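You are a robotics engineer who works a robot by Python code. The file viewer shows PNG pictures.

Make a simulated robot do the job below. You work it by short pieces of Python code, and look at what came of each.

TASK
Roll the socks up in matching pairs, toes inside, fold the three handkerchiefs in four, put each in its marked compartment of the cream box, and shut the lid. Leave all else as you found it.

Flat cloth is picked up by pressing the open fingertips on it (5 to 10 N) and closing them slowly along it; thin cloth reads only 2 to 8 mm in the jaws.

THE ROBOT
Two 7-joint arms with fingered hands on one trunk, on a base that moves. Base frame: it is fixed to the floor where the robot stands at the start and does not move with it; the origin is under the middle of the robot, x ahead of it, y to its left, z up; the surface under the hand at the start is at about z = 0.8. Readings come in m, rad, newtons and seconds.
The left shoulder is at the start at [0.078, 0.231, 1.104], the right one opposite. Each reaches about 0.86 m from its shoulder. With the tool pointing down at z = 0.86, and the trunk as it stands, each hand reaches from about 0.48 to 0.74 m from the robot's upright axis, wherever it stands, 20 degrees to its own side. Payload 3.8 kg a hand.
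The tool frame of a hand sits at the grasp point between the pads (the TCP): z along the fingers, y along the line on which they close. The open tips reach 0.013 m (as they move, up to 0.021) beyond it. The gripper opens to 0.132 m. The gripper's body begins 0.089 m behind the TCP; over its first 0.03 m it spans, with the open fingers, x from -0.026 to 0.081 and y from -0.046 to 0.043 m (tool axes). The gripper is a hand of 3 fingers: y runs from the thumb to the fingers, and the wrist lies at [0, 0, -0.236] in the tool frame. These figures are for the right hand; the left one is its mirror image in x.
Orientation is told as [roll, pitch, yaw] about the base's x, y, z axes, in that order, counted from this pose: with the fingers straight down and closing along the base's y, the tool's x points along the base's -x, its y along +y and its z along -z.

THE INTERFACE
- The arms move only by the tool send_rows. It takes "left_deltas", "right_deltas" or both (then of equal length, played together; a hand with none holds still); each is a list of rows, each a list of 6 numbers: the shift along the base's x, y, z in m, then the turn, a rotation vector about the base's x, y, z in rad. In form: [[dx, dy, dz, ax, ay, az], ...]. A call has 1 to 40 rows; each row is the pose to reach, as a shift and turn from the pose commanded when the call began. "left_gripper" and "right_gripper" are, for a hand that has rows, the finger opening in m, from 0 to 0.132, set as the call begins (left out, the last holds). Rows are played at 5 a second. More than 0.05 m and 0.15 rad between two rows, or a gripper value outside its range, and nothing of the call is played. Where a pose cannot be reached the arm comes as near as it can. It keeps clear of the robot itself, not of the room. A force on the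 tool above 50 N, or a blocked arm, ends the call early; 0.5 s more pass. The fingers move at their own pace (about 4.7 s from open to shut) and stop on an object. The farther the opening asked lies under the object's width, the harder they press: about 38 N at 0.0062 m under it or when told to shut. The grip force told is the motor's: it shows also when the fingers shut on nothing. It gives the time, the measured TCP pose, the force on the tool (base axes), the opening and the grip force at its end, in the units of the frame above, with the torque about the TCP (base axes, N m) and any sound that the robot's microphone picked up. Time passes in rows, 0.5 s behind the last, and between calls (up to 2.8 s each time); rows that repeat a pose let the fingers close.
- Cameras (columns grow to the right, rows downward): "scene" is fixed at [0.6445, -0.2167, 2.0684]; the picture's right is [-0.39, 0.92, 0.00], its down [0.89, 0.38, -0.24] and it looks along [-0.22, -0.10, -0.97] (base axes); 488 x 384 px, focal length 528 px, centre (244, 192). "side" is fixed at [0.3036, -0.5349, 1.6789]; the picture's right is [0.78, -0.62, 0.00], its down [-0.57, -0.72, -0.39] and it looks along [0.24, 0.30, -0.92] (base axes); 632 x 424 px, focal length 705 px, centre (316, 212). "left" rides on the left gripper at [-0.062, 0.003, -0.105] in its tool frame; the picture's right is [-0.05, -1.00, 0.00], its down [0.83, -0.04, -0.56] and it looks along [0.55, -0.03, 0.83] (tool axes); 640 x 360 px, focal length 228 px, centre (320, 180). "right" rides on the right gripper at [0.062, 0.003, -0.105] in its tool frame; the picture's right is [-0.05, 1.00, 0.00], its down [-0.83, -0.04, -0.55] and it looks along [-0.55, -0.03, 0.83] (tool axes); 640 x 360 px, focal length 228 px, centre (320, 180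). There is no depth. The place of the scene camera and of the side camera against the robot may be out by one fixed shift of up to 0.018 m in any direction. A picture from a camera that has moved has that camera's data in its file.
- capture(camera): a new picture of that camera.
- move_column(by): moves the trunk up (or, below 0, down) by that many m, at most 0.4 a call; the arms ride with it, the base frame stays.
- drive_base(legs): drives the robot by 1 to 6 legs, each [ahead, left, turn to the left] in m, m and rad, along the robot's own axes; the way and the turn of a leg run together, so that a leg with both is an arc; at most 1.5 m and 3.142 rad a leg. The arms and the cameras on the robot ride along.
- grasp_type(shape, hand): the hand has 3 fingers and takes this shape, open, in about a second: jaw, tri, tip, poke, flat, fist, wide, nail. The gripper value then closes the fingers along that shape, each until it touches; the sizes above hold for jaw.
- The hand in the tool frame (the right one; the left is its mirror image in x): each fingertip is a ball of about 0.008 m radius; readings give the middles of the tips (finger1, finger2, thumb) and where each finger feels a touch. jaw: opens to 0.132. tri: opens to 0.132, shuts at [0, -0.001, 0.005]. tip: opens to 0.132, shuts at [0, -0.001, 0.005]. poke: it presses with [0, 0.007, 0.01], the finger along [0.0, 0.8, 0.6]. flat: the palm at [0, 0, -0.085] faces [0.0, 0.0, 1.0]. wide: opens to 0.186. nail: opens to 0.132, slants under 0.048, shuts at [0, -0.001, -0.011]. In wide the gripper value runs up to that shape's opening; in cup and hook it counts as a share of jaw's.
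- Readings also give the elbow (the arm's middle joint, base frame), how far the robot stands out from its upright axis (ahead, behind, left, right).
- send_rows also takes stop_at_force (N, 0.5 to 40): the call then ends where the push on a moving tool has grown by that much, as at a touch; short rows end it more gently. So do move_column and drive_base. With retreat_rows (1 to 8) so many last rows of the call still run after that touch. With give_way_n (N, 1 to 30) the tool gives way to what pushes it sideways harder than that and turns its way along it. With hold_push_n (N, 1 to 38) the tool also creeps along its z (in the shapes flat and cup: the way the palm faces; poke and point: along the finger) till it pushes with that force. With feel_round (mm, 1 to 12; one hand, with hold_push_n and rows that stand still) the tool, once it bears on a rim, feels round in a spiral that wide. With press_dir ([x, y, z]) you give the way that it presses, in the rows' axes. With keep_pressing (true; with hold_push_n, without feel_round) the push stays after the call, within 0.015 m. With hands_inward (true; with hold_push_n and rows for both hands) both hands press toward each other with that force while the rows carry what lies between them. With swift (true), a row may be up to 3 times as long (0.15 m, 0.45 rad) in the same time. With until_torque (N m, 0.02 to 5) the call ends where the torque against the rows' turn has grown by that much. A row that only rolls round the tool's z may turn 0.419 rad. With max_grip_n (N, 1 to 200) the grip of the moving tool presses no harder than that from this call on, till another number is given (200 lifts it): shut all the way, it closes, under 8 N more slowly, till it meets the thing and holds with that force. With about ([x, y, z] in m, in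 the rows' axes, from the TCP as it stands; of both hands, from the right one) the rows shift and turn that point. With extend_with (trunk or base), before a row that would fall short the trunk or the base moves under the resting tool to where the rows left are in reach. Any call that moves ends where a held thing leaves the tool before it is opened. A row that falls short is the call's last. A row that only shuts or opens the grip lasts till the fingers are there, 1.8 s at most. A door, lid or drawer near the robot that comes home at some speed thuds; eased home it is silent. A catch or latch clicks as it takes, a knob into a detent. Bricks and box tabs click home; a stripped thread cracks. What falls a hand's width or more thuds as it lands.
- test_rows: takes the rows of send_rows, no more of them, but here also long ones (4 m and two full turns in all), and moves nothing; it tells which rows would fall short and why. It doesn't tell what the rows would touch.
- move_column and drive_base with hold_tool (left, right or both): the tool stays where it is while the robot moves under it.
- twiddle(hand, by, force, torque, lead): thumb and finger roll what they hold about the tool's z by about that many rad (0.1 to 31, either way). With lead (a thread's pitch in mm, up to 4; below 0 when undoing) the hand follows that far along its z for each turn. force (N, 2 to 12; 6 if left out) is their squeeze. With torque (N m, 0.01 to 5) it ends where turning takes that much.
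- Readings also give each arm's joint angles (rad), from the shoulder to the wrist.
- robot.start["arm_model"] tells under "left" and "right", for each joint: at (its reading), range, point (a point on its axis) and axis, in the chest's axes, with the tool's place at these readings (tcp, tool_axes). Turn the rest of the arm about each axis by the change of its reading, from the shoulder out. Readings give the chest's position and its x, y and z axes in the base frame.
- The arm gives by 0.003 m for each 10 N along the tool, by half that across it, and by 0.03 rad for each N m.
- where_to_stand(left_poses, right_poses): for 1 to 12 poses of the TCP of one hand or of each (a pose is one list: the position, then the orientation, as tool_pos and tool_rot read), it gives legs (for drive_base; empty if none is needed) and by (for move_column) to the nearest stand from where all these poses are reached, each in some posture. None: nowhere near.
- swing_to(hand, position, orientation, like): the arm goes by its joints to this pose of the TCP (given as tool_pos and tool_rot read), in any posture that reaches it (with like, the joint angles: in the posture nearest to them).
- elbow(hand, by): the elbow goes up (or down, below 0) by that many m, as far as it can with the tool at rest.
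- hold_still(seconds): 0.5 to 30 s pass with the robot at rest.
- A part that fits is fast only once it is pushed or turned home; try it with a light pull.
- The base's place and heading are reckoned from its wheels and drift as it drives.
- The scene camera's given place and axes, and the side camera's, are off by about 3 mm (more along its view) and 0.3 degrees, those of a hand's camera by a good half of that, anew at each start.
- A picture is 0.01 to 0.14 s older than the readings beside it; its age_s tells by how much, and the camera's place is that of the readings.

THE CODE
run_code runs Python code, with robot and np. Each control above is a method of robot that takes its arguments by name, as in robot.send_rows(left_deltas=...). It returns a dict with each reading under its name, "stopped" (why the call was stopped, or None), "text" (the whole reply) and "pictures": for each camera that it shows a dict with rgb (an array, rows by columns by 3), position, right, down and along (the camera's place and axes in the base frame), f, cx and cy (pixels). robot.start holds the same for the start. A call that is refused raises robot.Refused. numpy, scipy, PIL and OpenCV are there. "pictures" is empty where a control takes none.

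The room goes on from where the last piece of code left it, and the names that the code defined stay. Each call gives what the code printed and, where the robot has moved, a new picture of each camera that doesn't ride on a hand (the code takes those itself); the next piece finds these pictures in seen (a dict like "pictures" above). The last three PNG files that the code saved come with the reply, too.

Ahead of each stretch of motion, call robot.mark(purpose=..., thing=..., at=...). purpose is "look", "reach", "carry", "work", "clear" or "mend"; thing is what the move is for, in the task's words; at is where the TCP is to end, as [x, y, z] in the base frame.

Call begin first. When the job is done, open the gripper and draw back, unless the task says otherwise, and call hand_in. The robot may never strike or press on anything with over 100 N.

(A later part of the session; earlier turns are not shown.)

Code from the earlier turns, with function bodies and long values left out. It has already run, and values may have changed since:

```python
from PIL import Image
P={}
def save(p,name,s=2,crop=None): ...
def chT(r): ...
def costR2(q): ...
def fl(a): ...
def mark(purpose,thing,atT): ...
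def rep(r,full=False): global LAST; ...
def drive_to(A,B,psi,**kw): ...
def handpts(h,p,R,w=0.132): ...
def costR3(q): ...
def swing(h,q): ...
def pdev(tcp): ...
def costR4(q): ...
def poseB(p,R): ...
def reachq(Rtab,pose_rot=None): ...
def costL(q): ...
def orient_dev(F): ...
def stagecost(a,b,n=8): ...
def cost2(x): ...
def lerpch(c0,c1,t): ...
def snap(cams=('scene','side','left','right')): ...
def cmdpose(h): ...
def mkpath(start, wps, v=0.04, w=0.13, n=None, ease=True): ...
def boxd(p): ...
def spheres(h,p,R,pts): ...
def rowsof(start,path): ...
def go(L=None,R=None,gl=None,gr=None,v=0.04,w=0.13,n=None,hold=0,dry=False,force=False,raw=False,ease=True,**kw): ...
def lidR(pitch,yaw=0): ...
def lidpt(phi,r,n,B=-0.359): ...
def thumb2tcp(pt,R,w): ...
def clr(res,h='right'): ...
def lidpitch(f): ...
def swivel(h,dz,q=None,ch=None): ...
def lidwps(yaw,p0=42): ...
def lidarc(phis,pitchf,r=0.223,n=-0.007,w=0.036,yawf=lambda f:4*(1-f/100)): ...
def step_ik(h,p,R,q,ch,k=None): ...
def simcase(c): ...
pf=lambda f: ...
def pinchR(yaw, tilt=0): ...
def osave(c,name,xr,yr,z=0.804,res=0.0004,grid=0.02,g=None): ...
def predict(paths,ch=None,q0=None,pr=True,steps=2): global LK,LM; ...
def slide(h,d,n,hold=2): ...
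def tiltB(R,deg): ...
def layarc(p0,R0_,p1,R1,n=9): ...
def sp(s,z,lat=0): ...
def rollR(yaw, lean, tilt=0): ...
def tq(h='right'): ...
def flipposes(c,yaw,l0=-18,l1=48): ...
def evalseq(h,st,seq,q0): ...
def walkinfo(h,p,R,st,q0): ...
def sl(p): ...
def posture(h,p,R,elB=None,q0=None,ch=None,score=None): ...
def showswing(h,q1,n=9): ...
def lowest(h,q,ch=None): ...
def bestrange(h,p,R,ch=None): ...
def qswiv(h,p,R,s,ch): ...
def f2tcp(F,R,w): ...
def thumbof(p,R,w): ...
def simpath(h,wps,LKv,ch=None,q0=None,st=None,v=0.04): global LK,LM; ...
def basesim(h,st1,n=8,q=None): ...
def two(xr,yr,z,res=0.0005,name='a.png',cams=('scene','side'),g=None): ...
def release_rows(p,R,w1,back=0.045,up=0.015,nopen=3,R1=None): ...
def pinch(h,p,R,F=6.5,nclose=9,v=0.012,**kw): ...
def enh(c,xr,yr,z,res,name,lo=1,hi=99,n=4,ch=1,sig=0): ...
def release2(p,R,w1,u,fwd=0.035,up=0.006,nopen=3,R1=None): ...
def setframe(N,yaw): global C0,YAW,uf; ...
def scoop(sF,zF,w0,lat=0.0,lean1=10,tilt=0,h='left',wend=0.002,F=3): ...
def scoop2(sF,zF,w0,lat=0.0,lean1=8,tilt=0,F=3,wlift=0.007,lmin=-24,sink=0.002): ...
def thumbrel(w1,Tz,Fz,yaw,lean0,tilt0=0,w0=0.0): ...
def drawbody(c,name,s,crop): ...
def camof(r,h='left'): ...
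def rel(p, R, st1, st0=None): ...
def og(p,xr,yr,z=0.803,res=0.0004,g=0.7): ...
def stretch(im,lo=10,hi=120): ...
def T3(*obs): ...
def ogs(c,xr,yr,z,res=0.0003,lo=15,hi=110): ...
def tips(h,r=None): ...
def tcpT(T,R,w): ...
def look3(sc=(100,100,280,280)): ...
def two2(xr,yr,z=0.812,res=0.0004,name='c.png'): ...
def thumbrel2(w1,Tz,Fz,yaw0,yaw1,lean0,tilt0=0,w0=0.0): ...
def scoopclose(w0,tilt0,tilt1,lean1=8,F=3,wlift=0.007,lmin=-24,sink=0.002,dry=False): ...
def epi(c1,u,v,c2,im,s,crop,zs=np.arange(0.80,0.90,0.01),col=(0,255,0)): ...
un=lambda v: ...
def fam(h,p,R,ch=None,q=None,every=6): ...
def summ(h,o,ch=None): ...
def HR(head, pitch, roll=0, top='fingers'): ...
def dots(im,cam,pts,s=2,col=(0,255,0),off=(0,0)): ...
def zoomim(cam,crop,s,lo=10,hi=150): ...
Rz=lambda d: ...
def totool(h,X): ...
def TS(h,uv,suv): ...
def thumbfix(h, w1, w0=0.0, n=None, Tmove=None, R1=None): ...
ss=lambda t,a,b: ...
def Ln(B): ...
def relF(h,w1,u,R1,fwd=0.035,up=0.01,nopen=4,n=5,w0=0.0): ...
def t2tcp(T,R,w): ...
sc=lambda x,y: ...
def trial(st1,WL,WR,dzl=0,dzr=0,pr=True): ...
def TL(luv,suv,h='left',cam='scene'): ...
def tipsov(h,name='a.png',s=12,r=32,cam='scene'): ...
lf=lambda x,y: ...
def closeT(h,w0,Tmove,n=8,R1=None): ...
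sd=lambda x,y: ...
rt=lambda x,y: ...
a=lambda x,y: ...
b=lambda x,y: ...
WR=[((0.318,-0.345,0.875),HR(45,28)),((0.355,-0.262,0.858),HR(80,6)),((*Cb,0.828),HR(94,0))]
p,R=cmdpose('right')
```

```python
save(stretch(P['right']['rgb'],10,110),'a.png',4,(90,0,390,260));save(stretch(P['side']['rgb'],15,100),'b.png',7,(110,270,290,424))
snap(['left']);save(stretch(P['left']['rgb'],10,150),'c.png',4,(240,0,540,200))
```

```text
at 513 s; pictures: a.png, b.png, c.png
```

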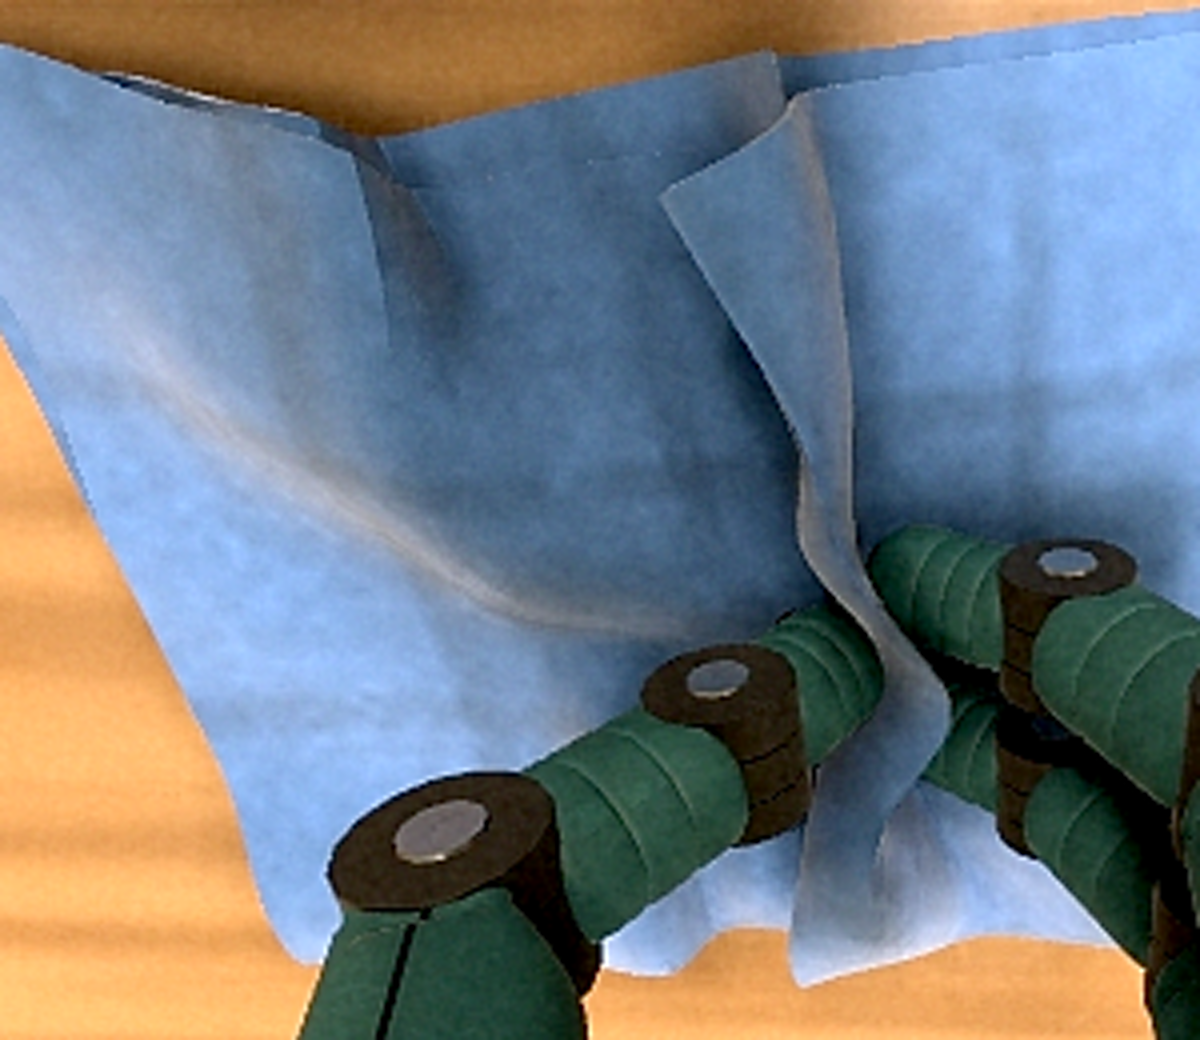

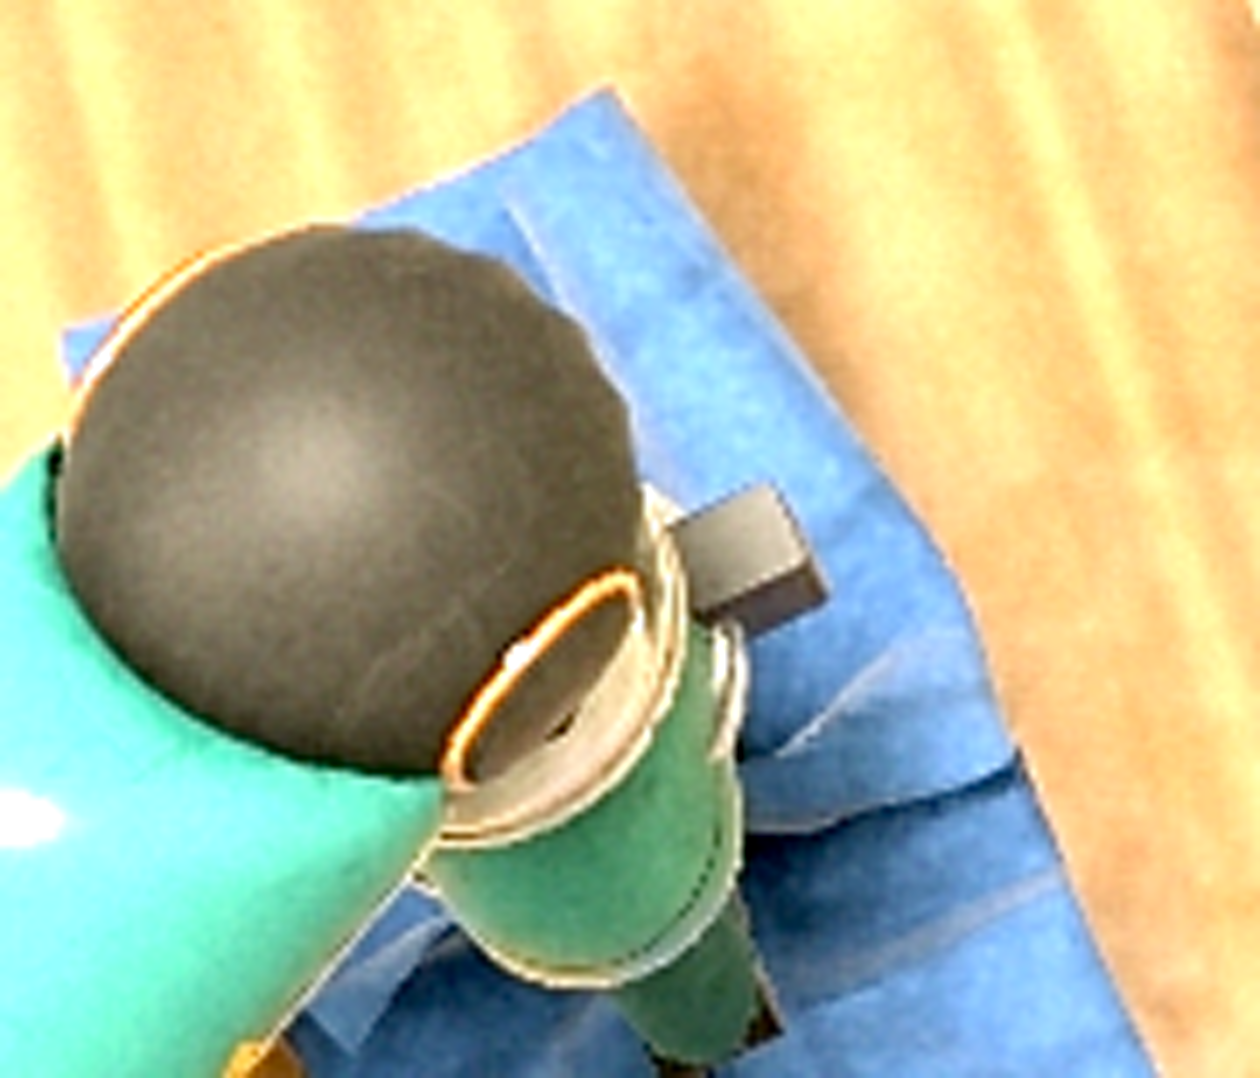

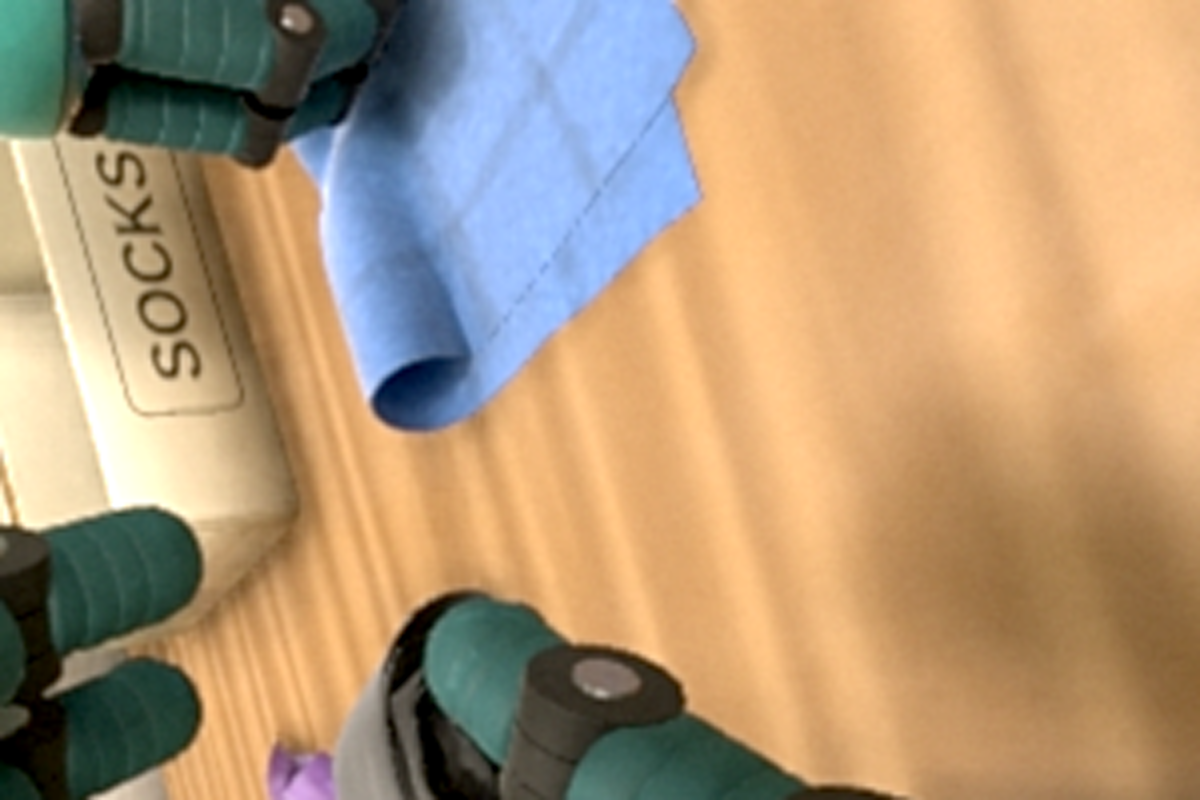

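```python
mark('work','blue handkerchief',(0.365,-0.244,0.97))
r=go(R=[((0.364,-0.244,0.875),HR(94,1))],v=0.018);print(tips('right'))
snap();save(stretch(P['right']['rgb'],10,150),'a.png',2);save(stretch(P['left']['rgb'],10,150),'c.png',4,(240,0,540,200))
```

```text
pred right 5 rows; err 0.000 wallL 0.551 wallR 0.155 back 0.481 table 0.077 box 0.116 atlim [] el [ 0.1   -0.38   1.063] q [ 1.19  0.45 -0.47  0.98  0.81 -1.8  -1.1 ]
t 514.9 stand [-0.25  -0.114  5.555] stopped: None
  L p [ 0.2751 -0.0394  0.9403] z [ 0.66 -0.58 -0.47] y [ 0.35 -0.31  0.88] w 0.0303 gf 0.0 F [-0.4 -0.1  0. ] el [-0.106  0.239  0.912] q [ 0.57  0.39 -0.35  1.96  0.71 -1.06 -0.1 ]
  R p [ 0.3644 -0.244   0.8757] z [-0.01  0.02 -1.  ] y [-0.07  1.    0.02] w 0.0000 gf 15.1 F [-0.3  0.4 -0.4] el [ 0.102 -0.379  1.064] q [ 1.2   0.45 -0.47  0.97  0.81 -1.8  -1.1 ]
   > right joints allow a turn about the tool's z of: [4.712, -1.92]
   > stops so far: 2
['right_fingertips: [[0.012, 0.0016, 0.004], [-0.0114, 0.0014, 0.0049], [-0.0004, -0.0109, 0.0045]]']
at 515 s; pictures: scene, side, a.png, c.png
```

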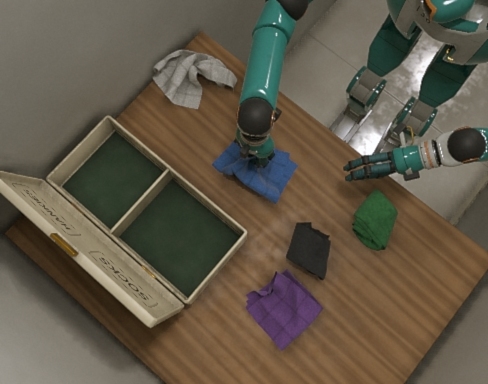

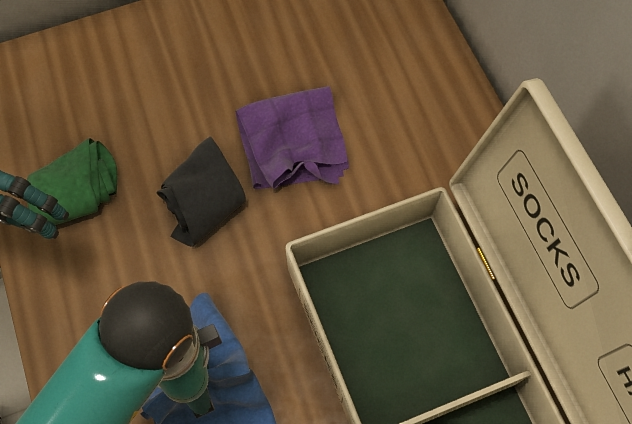

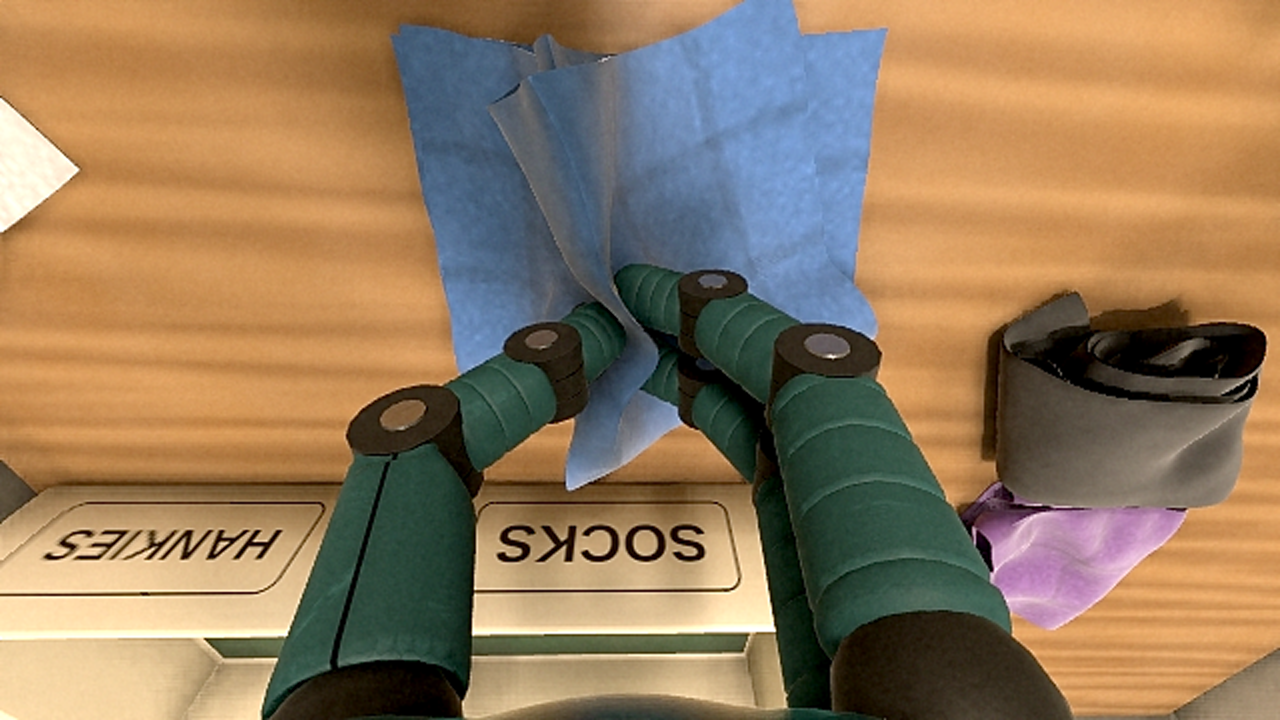

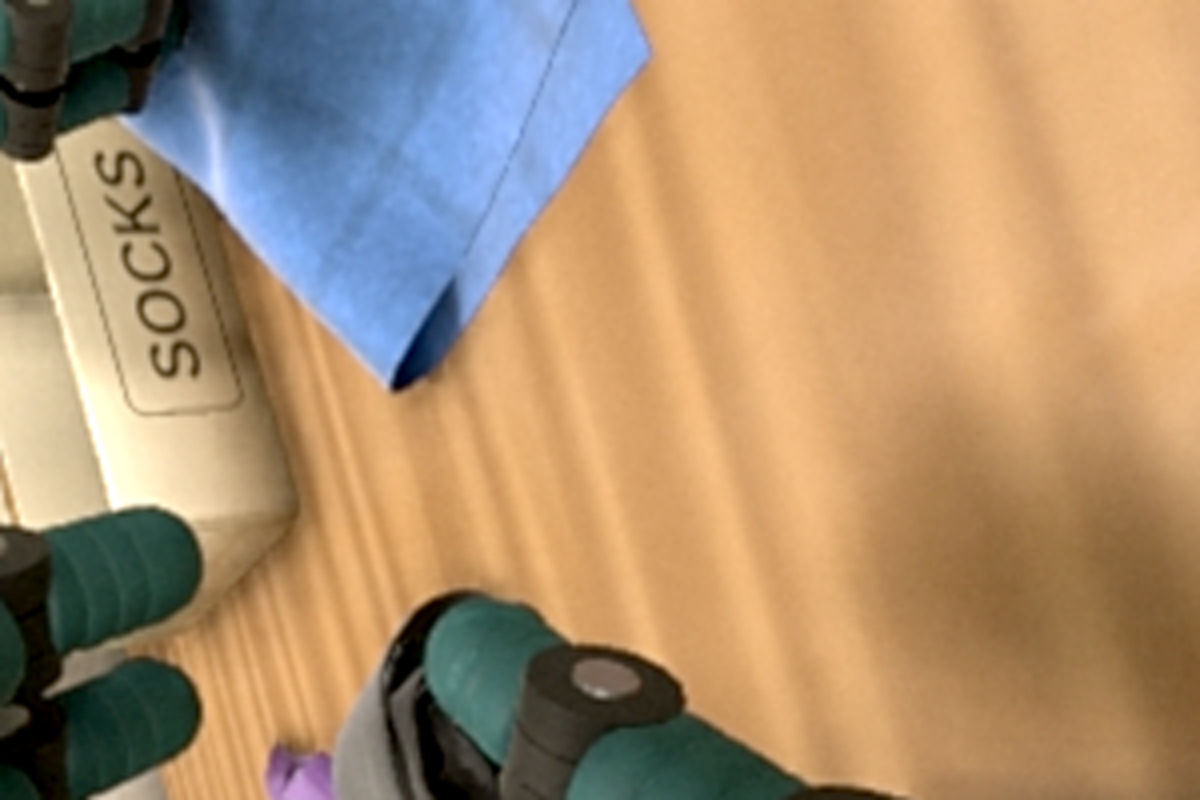

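```python
r=go(R=[((0.375,-0.235,0.975),HR(85,4))],v=0.02);print(tips('right'))
snap();save(stretch(P['right']['rgb'],10,150),'a.png',2);save(stretch(P['left']['rgb'],10,150),'c.png',3,(160,0,520,220));save(stretch(P['scene']['rgb'],10,150),'b.png',8,(200,110,320,220))
```

```text
pred right 7 rows; err 0.000 wallL 0.554 wallR 0.156 back 0.471 table 0.145 box 0.141 atlim [] el [ 0.118 -0.372  1.113] q [ 1.35  0.47 -0.38  0.96  0.85 -1.94 -0.95]
   alt right elbow B range -0.39 -0.381 end [ 0.12  -0.39   1.133] ok True
t 516.7 stand [-0.25  -0.114  5.555] stopped: None
  L p [ 0.275  -0.0394  0.94  ] z [ 0.66 -0.58 -0.47] y [ 0.35 -0.31  0.88] w 0.0303 gf 0.1 F [-0.4 -0.1 -0.1] el [-0.106  0.239  0.912] q [ 0.57  0.39 -0.35  1.96  0.71 -1.06 -0.1 ]
  R p [ 0.3752 -0.2349  0.9748] z [ 0.    0.07 -1.  ] y [0.09 0.99 0.07] w 0.0000 gf 15.1 F [-0.3  0.4 -0.4] el [ 0.118 -0.372  1.113] q [ 1.35  0.47 -0.38  0.95  0.86 -1.93 -0.95]
   > right joints allow a turn about the tool's z of: [4.014, -2.094]
   > stops so far: 2
['right_fingertips: [[0.012, 0.0016, 0.004], [-0.0114, 0.0014, 0.0049], [-0.0004, -0.0109, 0.0045]]']
at 518 s; pictures: scene, side, a.png, c.png, b.png
```

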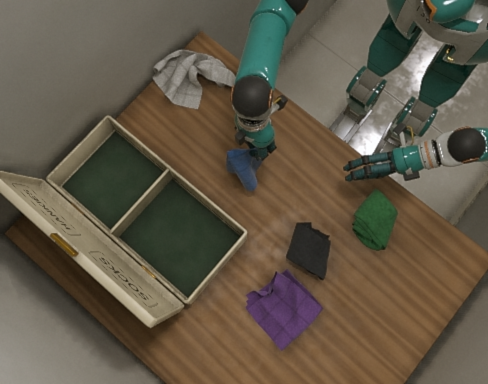

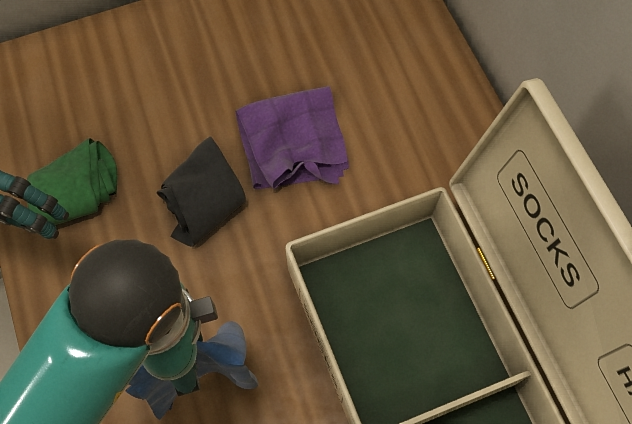

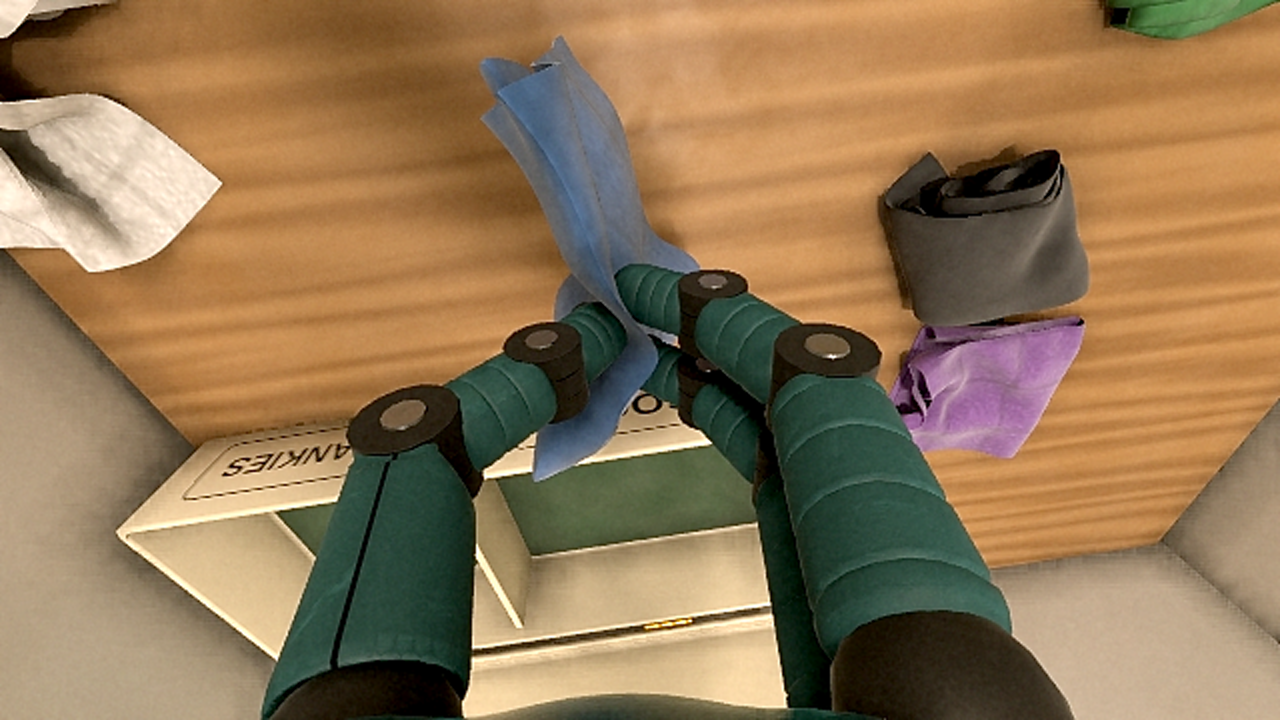

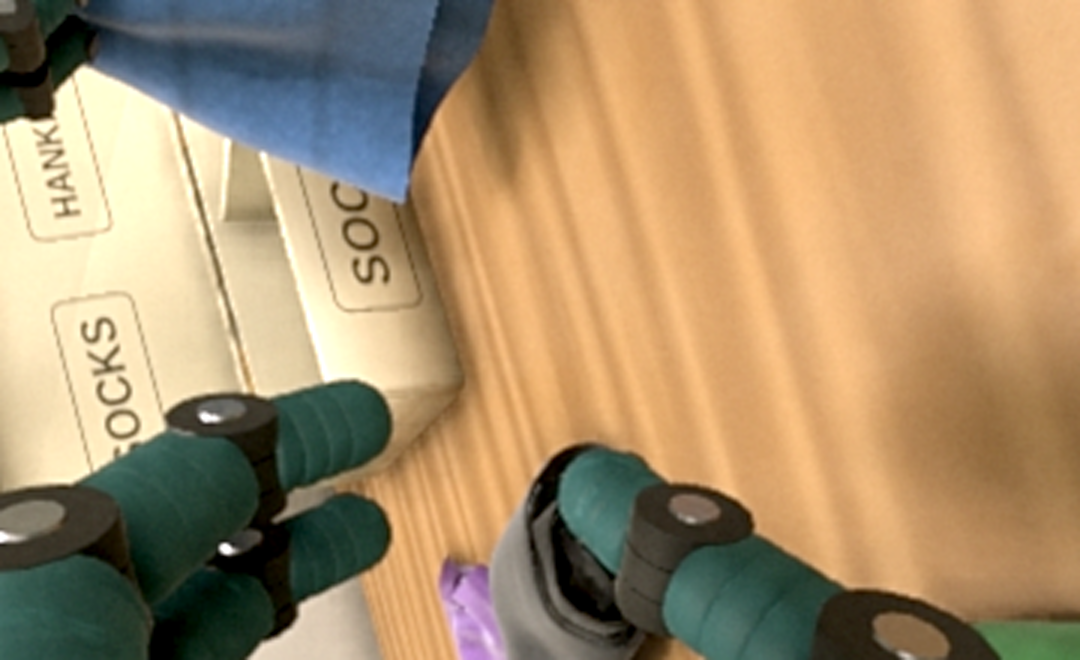

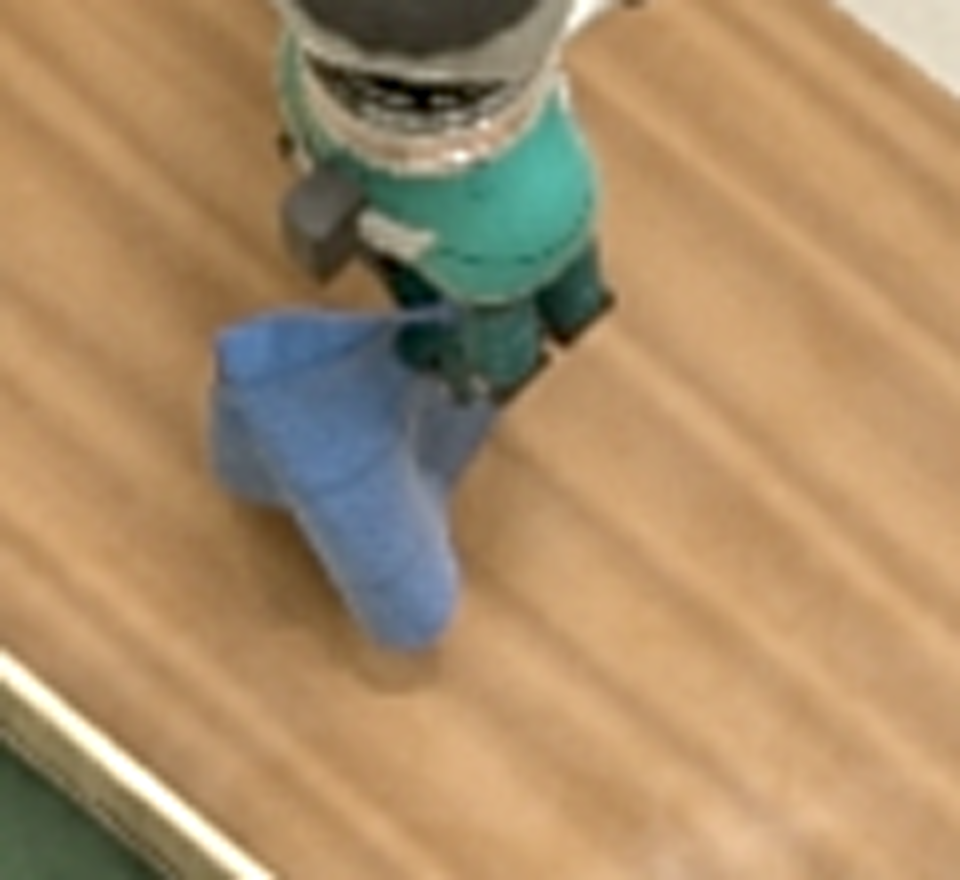

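```python
mark('carry','blue handkerchief',(0.36,-0.17,0.83))
r=go(R=[((0.42,-0.20,0.97),HR(45,16)),((0.455,-0.175,0.955),HR(0,26))],v=0.025,w=0.12,hold=1);print(tips('right'))
snap();save(stretch(P['right']['rgb'],10,150),'a.png',2);save(stretch(P['left']['rgb'],10,150),'c.png',3,(160,0,520,220));save(stretch(P['side']['rgb'],15,120),'b.png',6,(160,220,340,380))
```

```text
pred right 15 rows; err 0.000 wallL 0.448 wallR 0.166 back 0.446 table 0.205 box 0.154 atlim [] el [ 0.105 -0.316  1.073] q [ 1.28  0.26 -0.28  0.98  0.33 -1.59  0.52]
   alt right elbow B range -0.375 -0.334 end [ 0.111 -0.334  1.087] ok True
t 520.8 stand [-0.25  -0.114  5.555] stopped: None
  L p [ 0.275  -0.0394  0.9401] z [ 0.66 -0.58 -0.47] y [ 0.35 -0.31  0.88] w 0.0303 gf 0.1 F [-0.5  0.3  0. ] el [-0.106  0.239  0.912] q [ 0.57  0.39 -0.35  1.96  0.71 -1.06 -0.1 ]
  R p [ 0.4543 -0.1747  0.9548] z [ 0.44  0.   -0.9 ] y [0.9  0.   0.44] w 0.0000 gf 14.9 F [-1.   0.4 -0.5] el [ 0.104 -0.315  1.073] q [ 1.28  0.26 -0.27  0.98  0.33 -1.59  0.52]
   > right joints allow a turn about the tool's z of: [2.967, -3.84]
   > stops so far: 2
['right_fingertips: [[0.012, 0.0016, 0.004], [-0.0114, 0.0014, 0.0049], [-0.0004, -0.0109, 0.0045]]']
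at 522 s; pictures: scene, side, a.png, c.png, b.png
```

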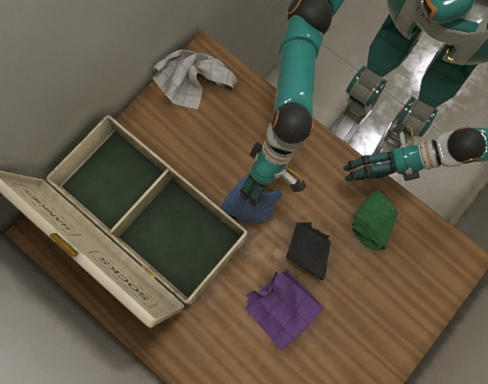

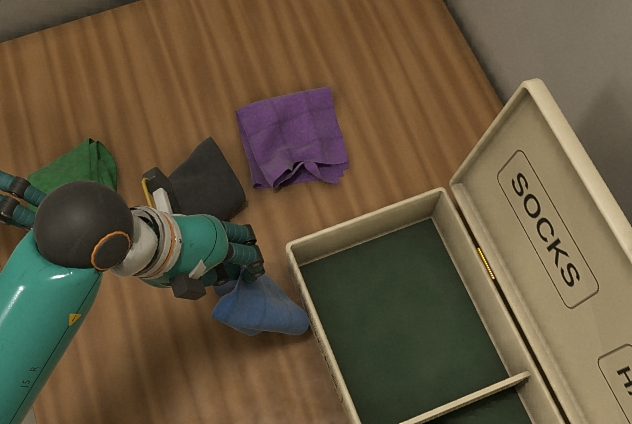

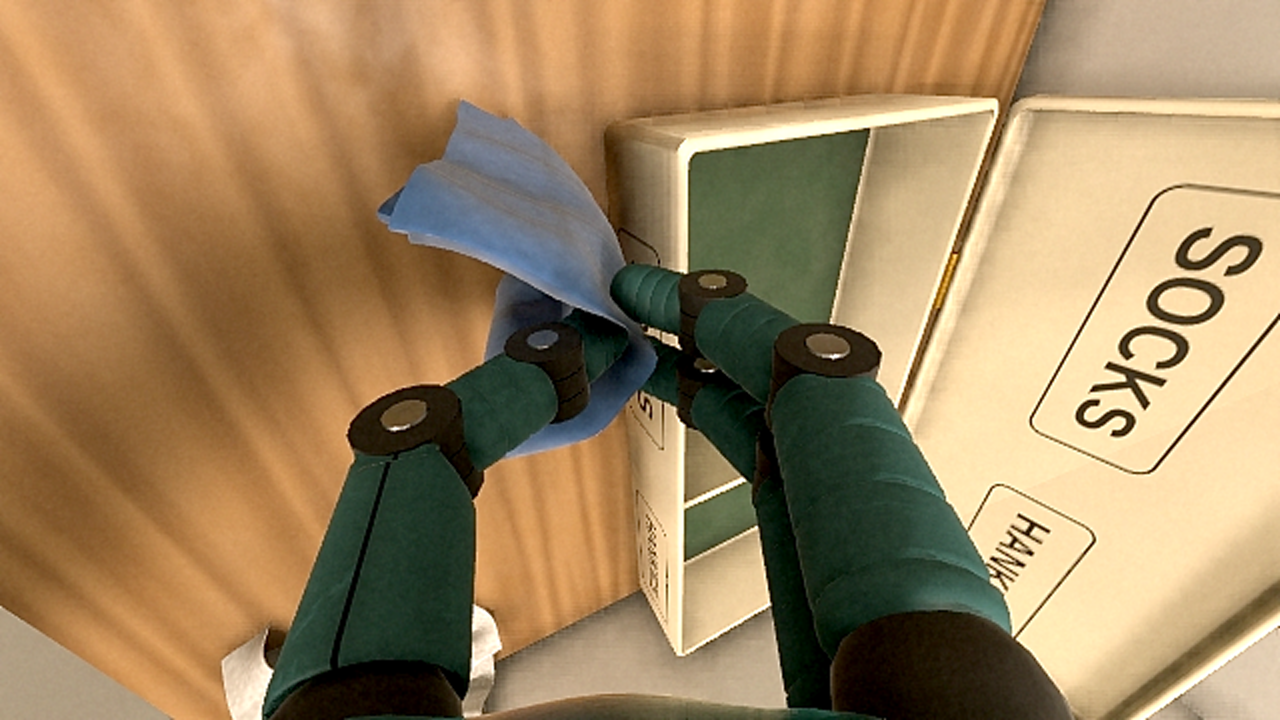

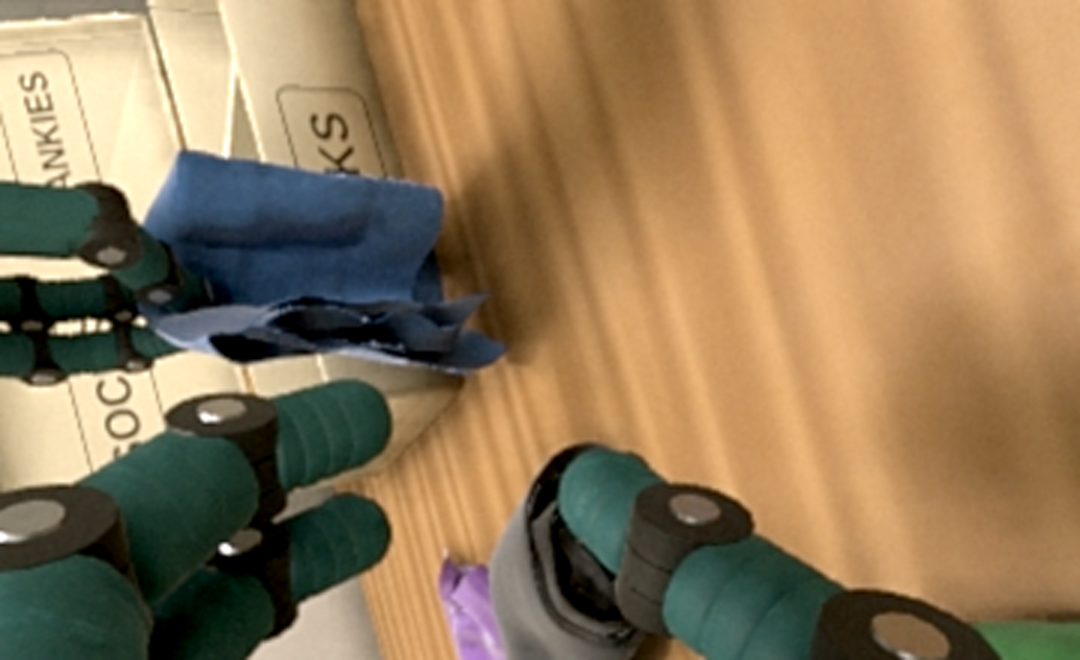

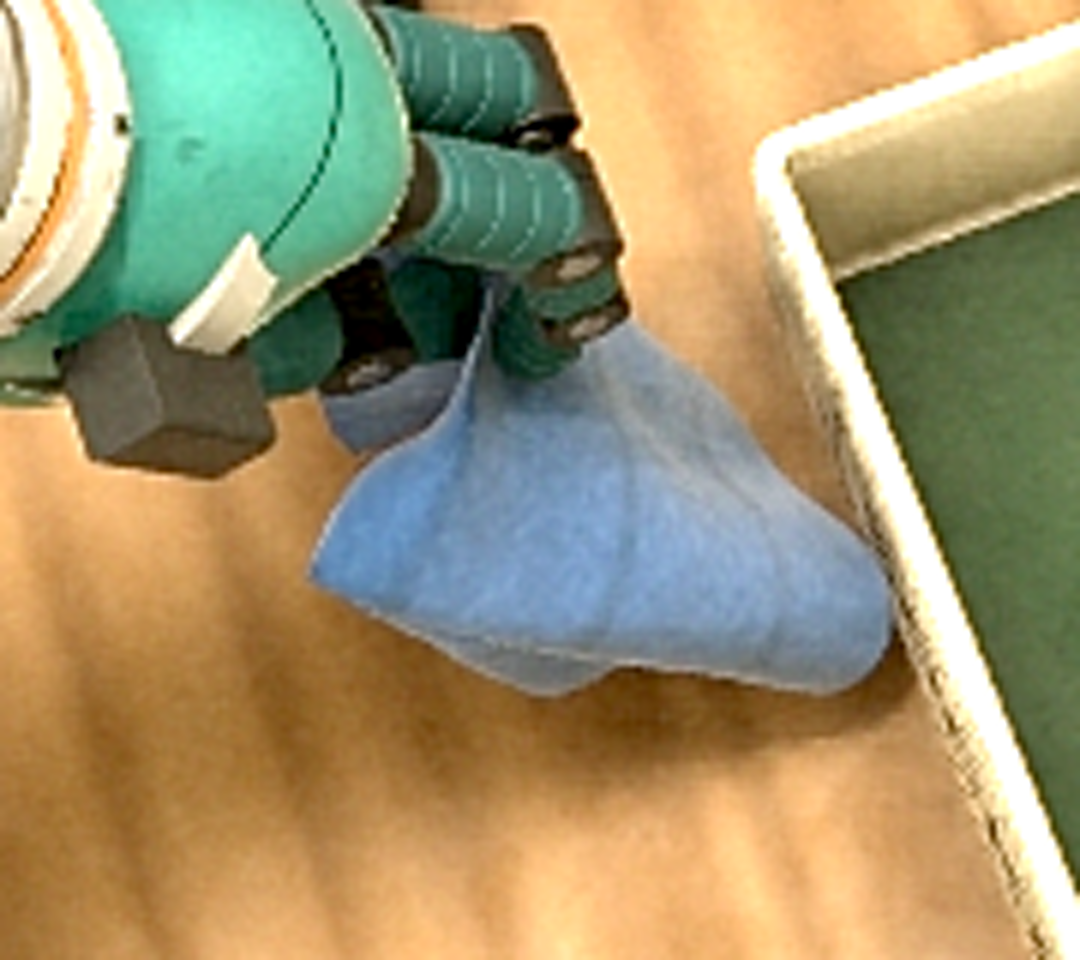

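```python
r=go(R=[((0.447,-0.175,0.928),HR(0,33)),((0.42,-0.175,0.895),HR(0,42)),((0.385,-0.175,0.865),HR(0,50))],v=0.016,w=0.08)
snap();save(stretch(P['right']['rgb'],10,150),'a.png',2);save(stretch(P['left']['rgb'],10,150),'c.png',3,(160,0,520,220));two((0.28,0.54),(-0.30,-0.04),0.806,0.0005,'b.png',g=0.7)
```

```text
pred right 9 rows; err 0.000 wallL 0.448 wallR 0.158 back 0.451 table 0.087 box 0.140 atlim [] el [ 0.001 -0.377  0.93 ] q [ 0.74  0.28 -0.48  1.61 -0.07 -1.33  0.79]
t 523.6 stand [-0.25  -0.114  5.555] stopped: None
  L p [ 0.2749 -0.0395  0.9399] z [ 0.66 -0.58 -0.47] y [ 0.35 -0.31  0.88] w 0.0303 gf 0.0 F [-0.5 -0.1  0.2] el [-0.106  0.239  0.912] q [ 0.56  0.39 -0.35  1.96  0.71 -1.06 -0.1 ]
  R p [ 0.3846 -0.1751  0.8649] z [ 0.77 -0.   -0.64] y [ 0.64 -0.    0.77] w 0.0000 gf 15.0 F [-1.5  0.5 -0.7] el [ 0.002 -0.378  0.931] q [ 0.74  0.28 -0.48  1.61 -0.08 -1.33  0.8 ]
   > right joints allow a turn about the tool's z of: [1.745, -5.585]
   > stops so far: 2
at 524 s; pictures: scene, side, a.png, c.png, b.png
```

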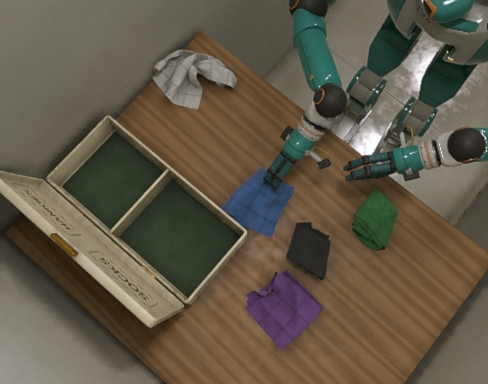

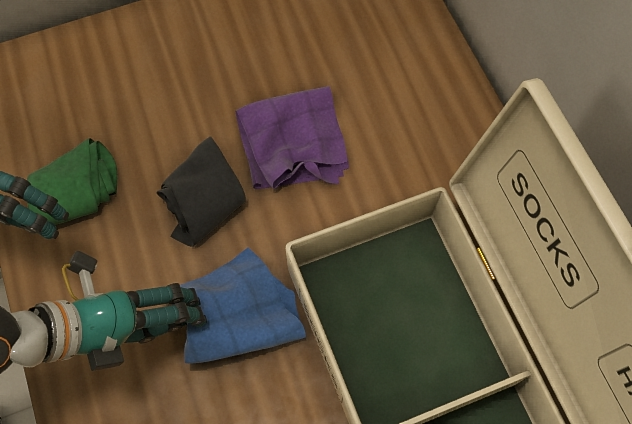

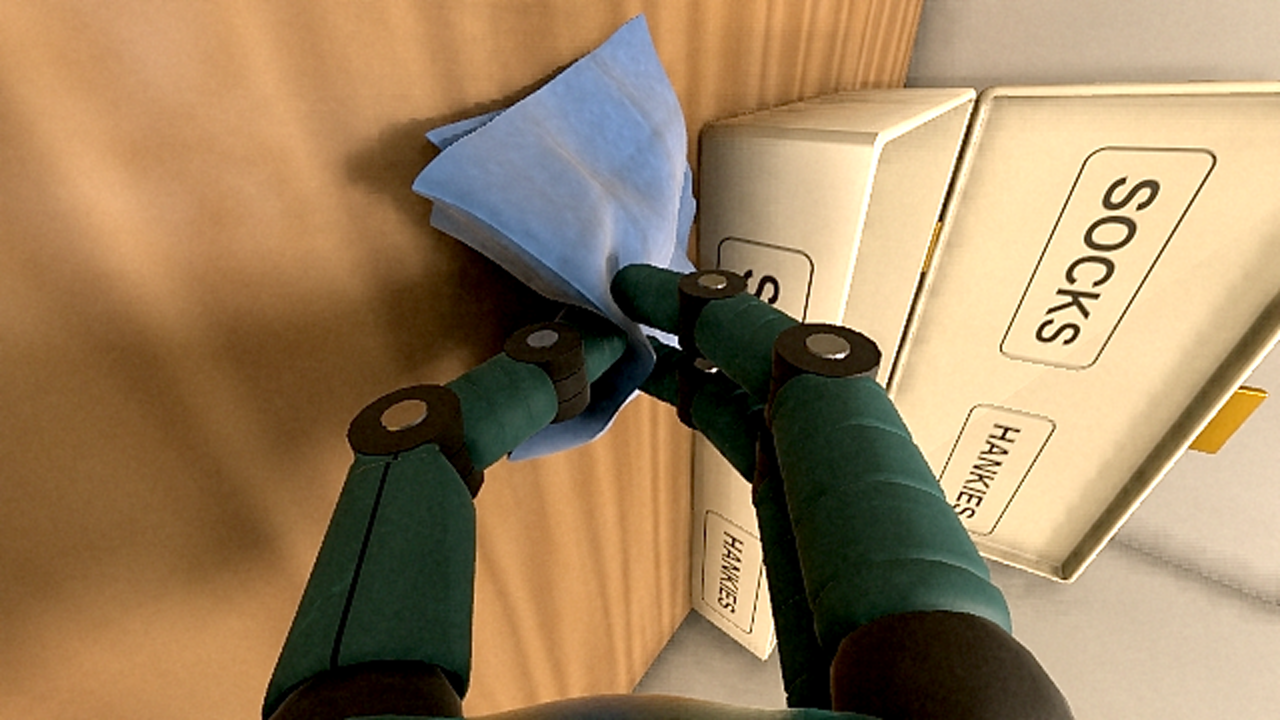

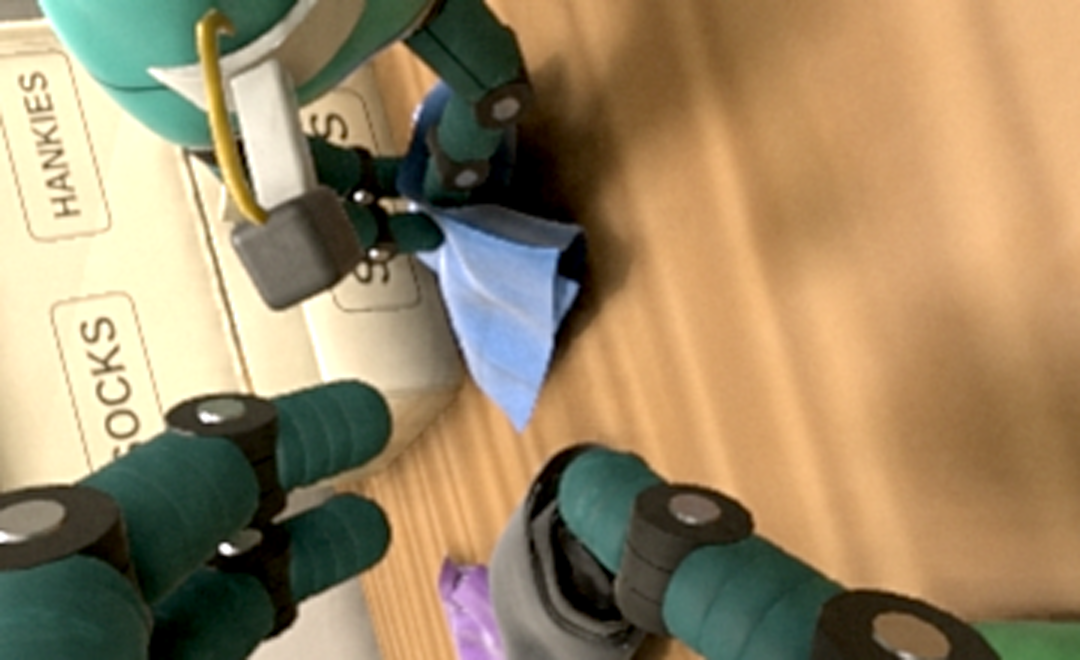

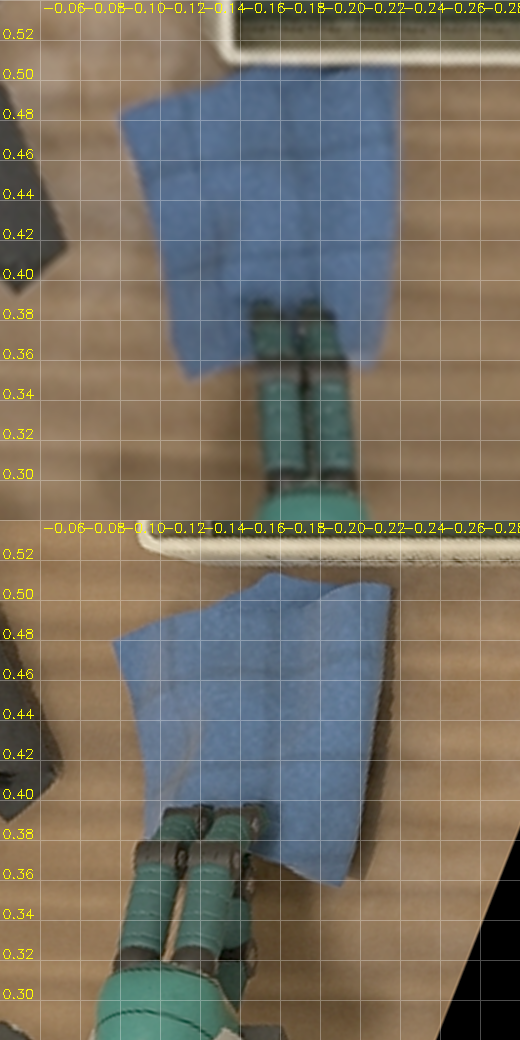

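```python
r=go(R=[((0.365,-0.175,0.845),HR(0,52)),((0.352,-0.175,0.828),HR(0,50))],v=0.012,w=0.08)
snap();save(stretch(P['right']['rgb'],10,150),'a.png',3,(170,0,400,250));save(stretch(P['left']['rgb'],10,150),'c.png',6,(260,20,420,170));two2((0.30,0.54),(-0.28,-0.06),0.808,0.0003,'b.png')
```

```text
pred right 6 rows; err 0.000 wallL 0.448 wallR 0.148 back 0.556 table 0.050 box 0.181 atlim [] el [-0.028 -0.387  0.91 ] q [ 0.63  0.28 -0.53  1.67 -0.14 -1.3   0.85]
t 525.5 stand [-0.25  -0.114  5.555] stopped: None
  L p [ 0.275  -0.0394  0.9401] z [ 0.66 -0.58 -0.47] y [ 0.35 -0.31  0.88] w 0.0303 gf 0.0 F [-0.4 -0.  -0.1] el [-0.106  0.239  0.912] q [ 0.56  0.39 -0.35  1.96  0.71 -1.06 -0.1 ]
  R p [ 0.3515 -0.1745  0.8276] z [ 0.77  0.   -0.64] y [ 0.64 -0.    0.77] w 0.0000 gf 14.8 F [-1.6  0.4 -0.5] el [-0.029 -0.385  0.909] q [ 0.62  0.28 -0.53  1.67 -0.14 -1.3   0.84]
   > right joints allow a turn about the tool's z of: [1.571, -5.585]
   > stops so far: 2
at 526 s; pictures: scene, side, a.png, c.png, b.png
```

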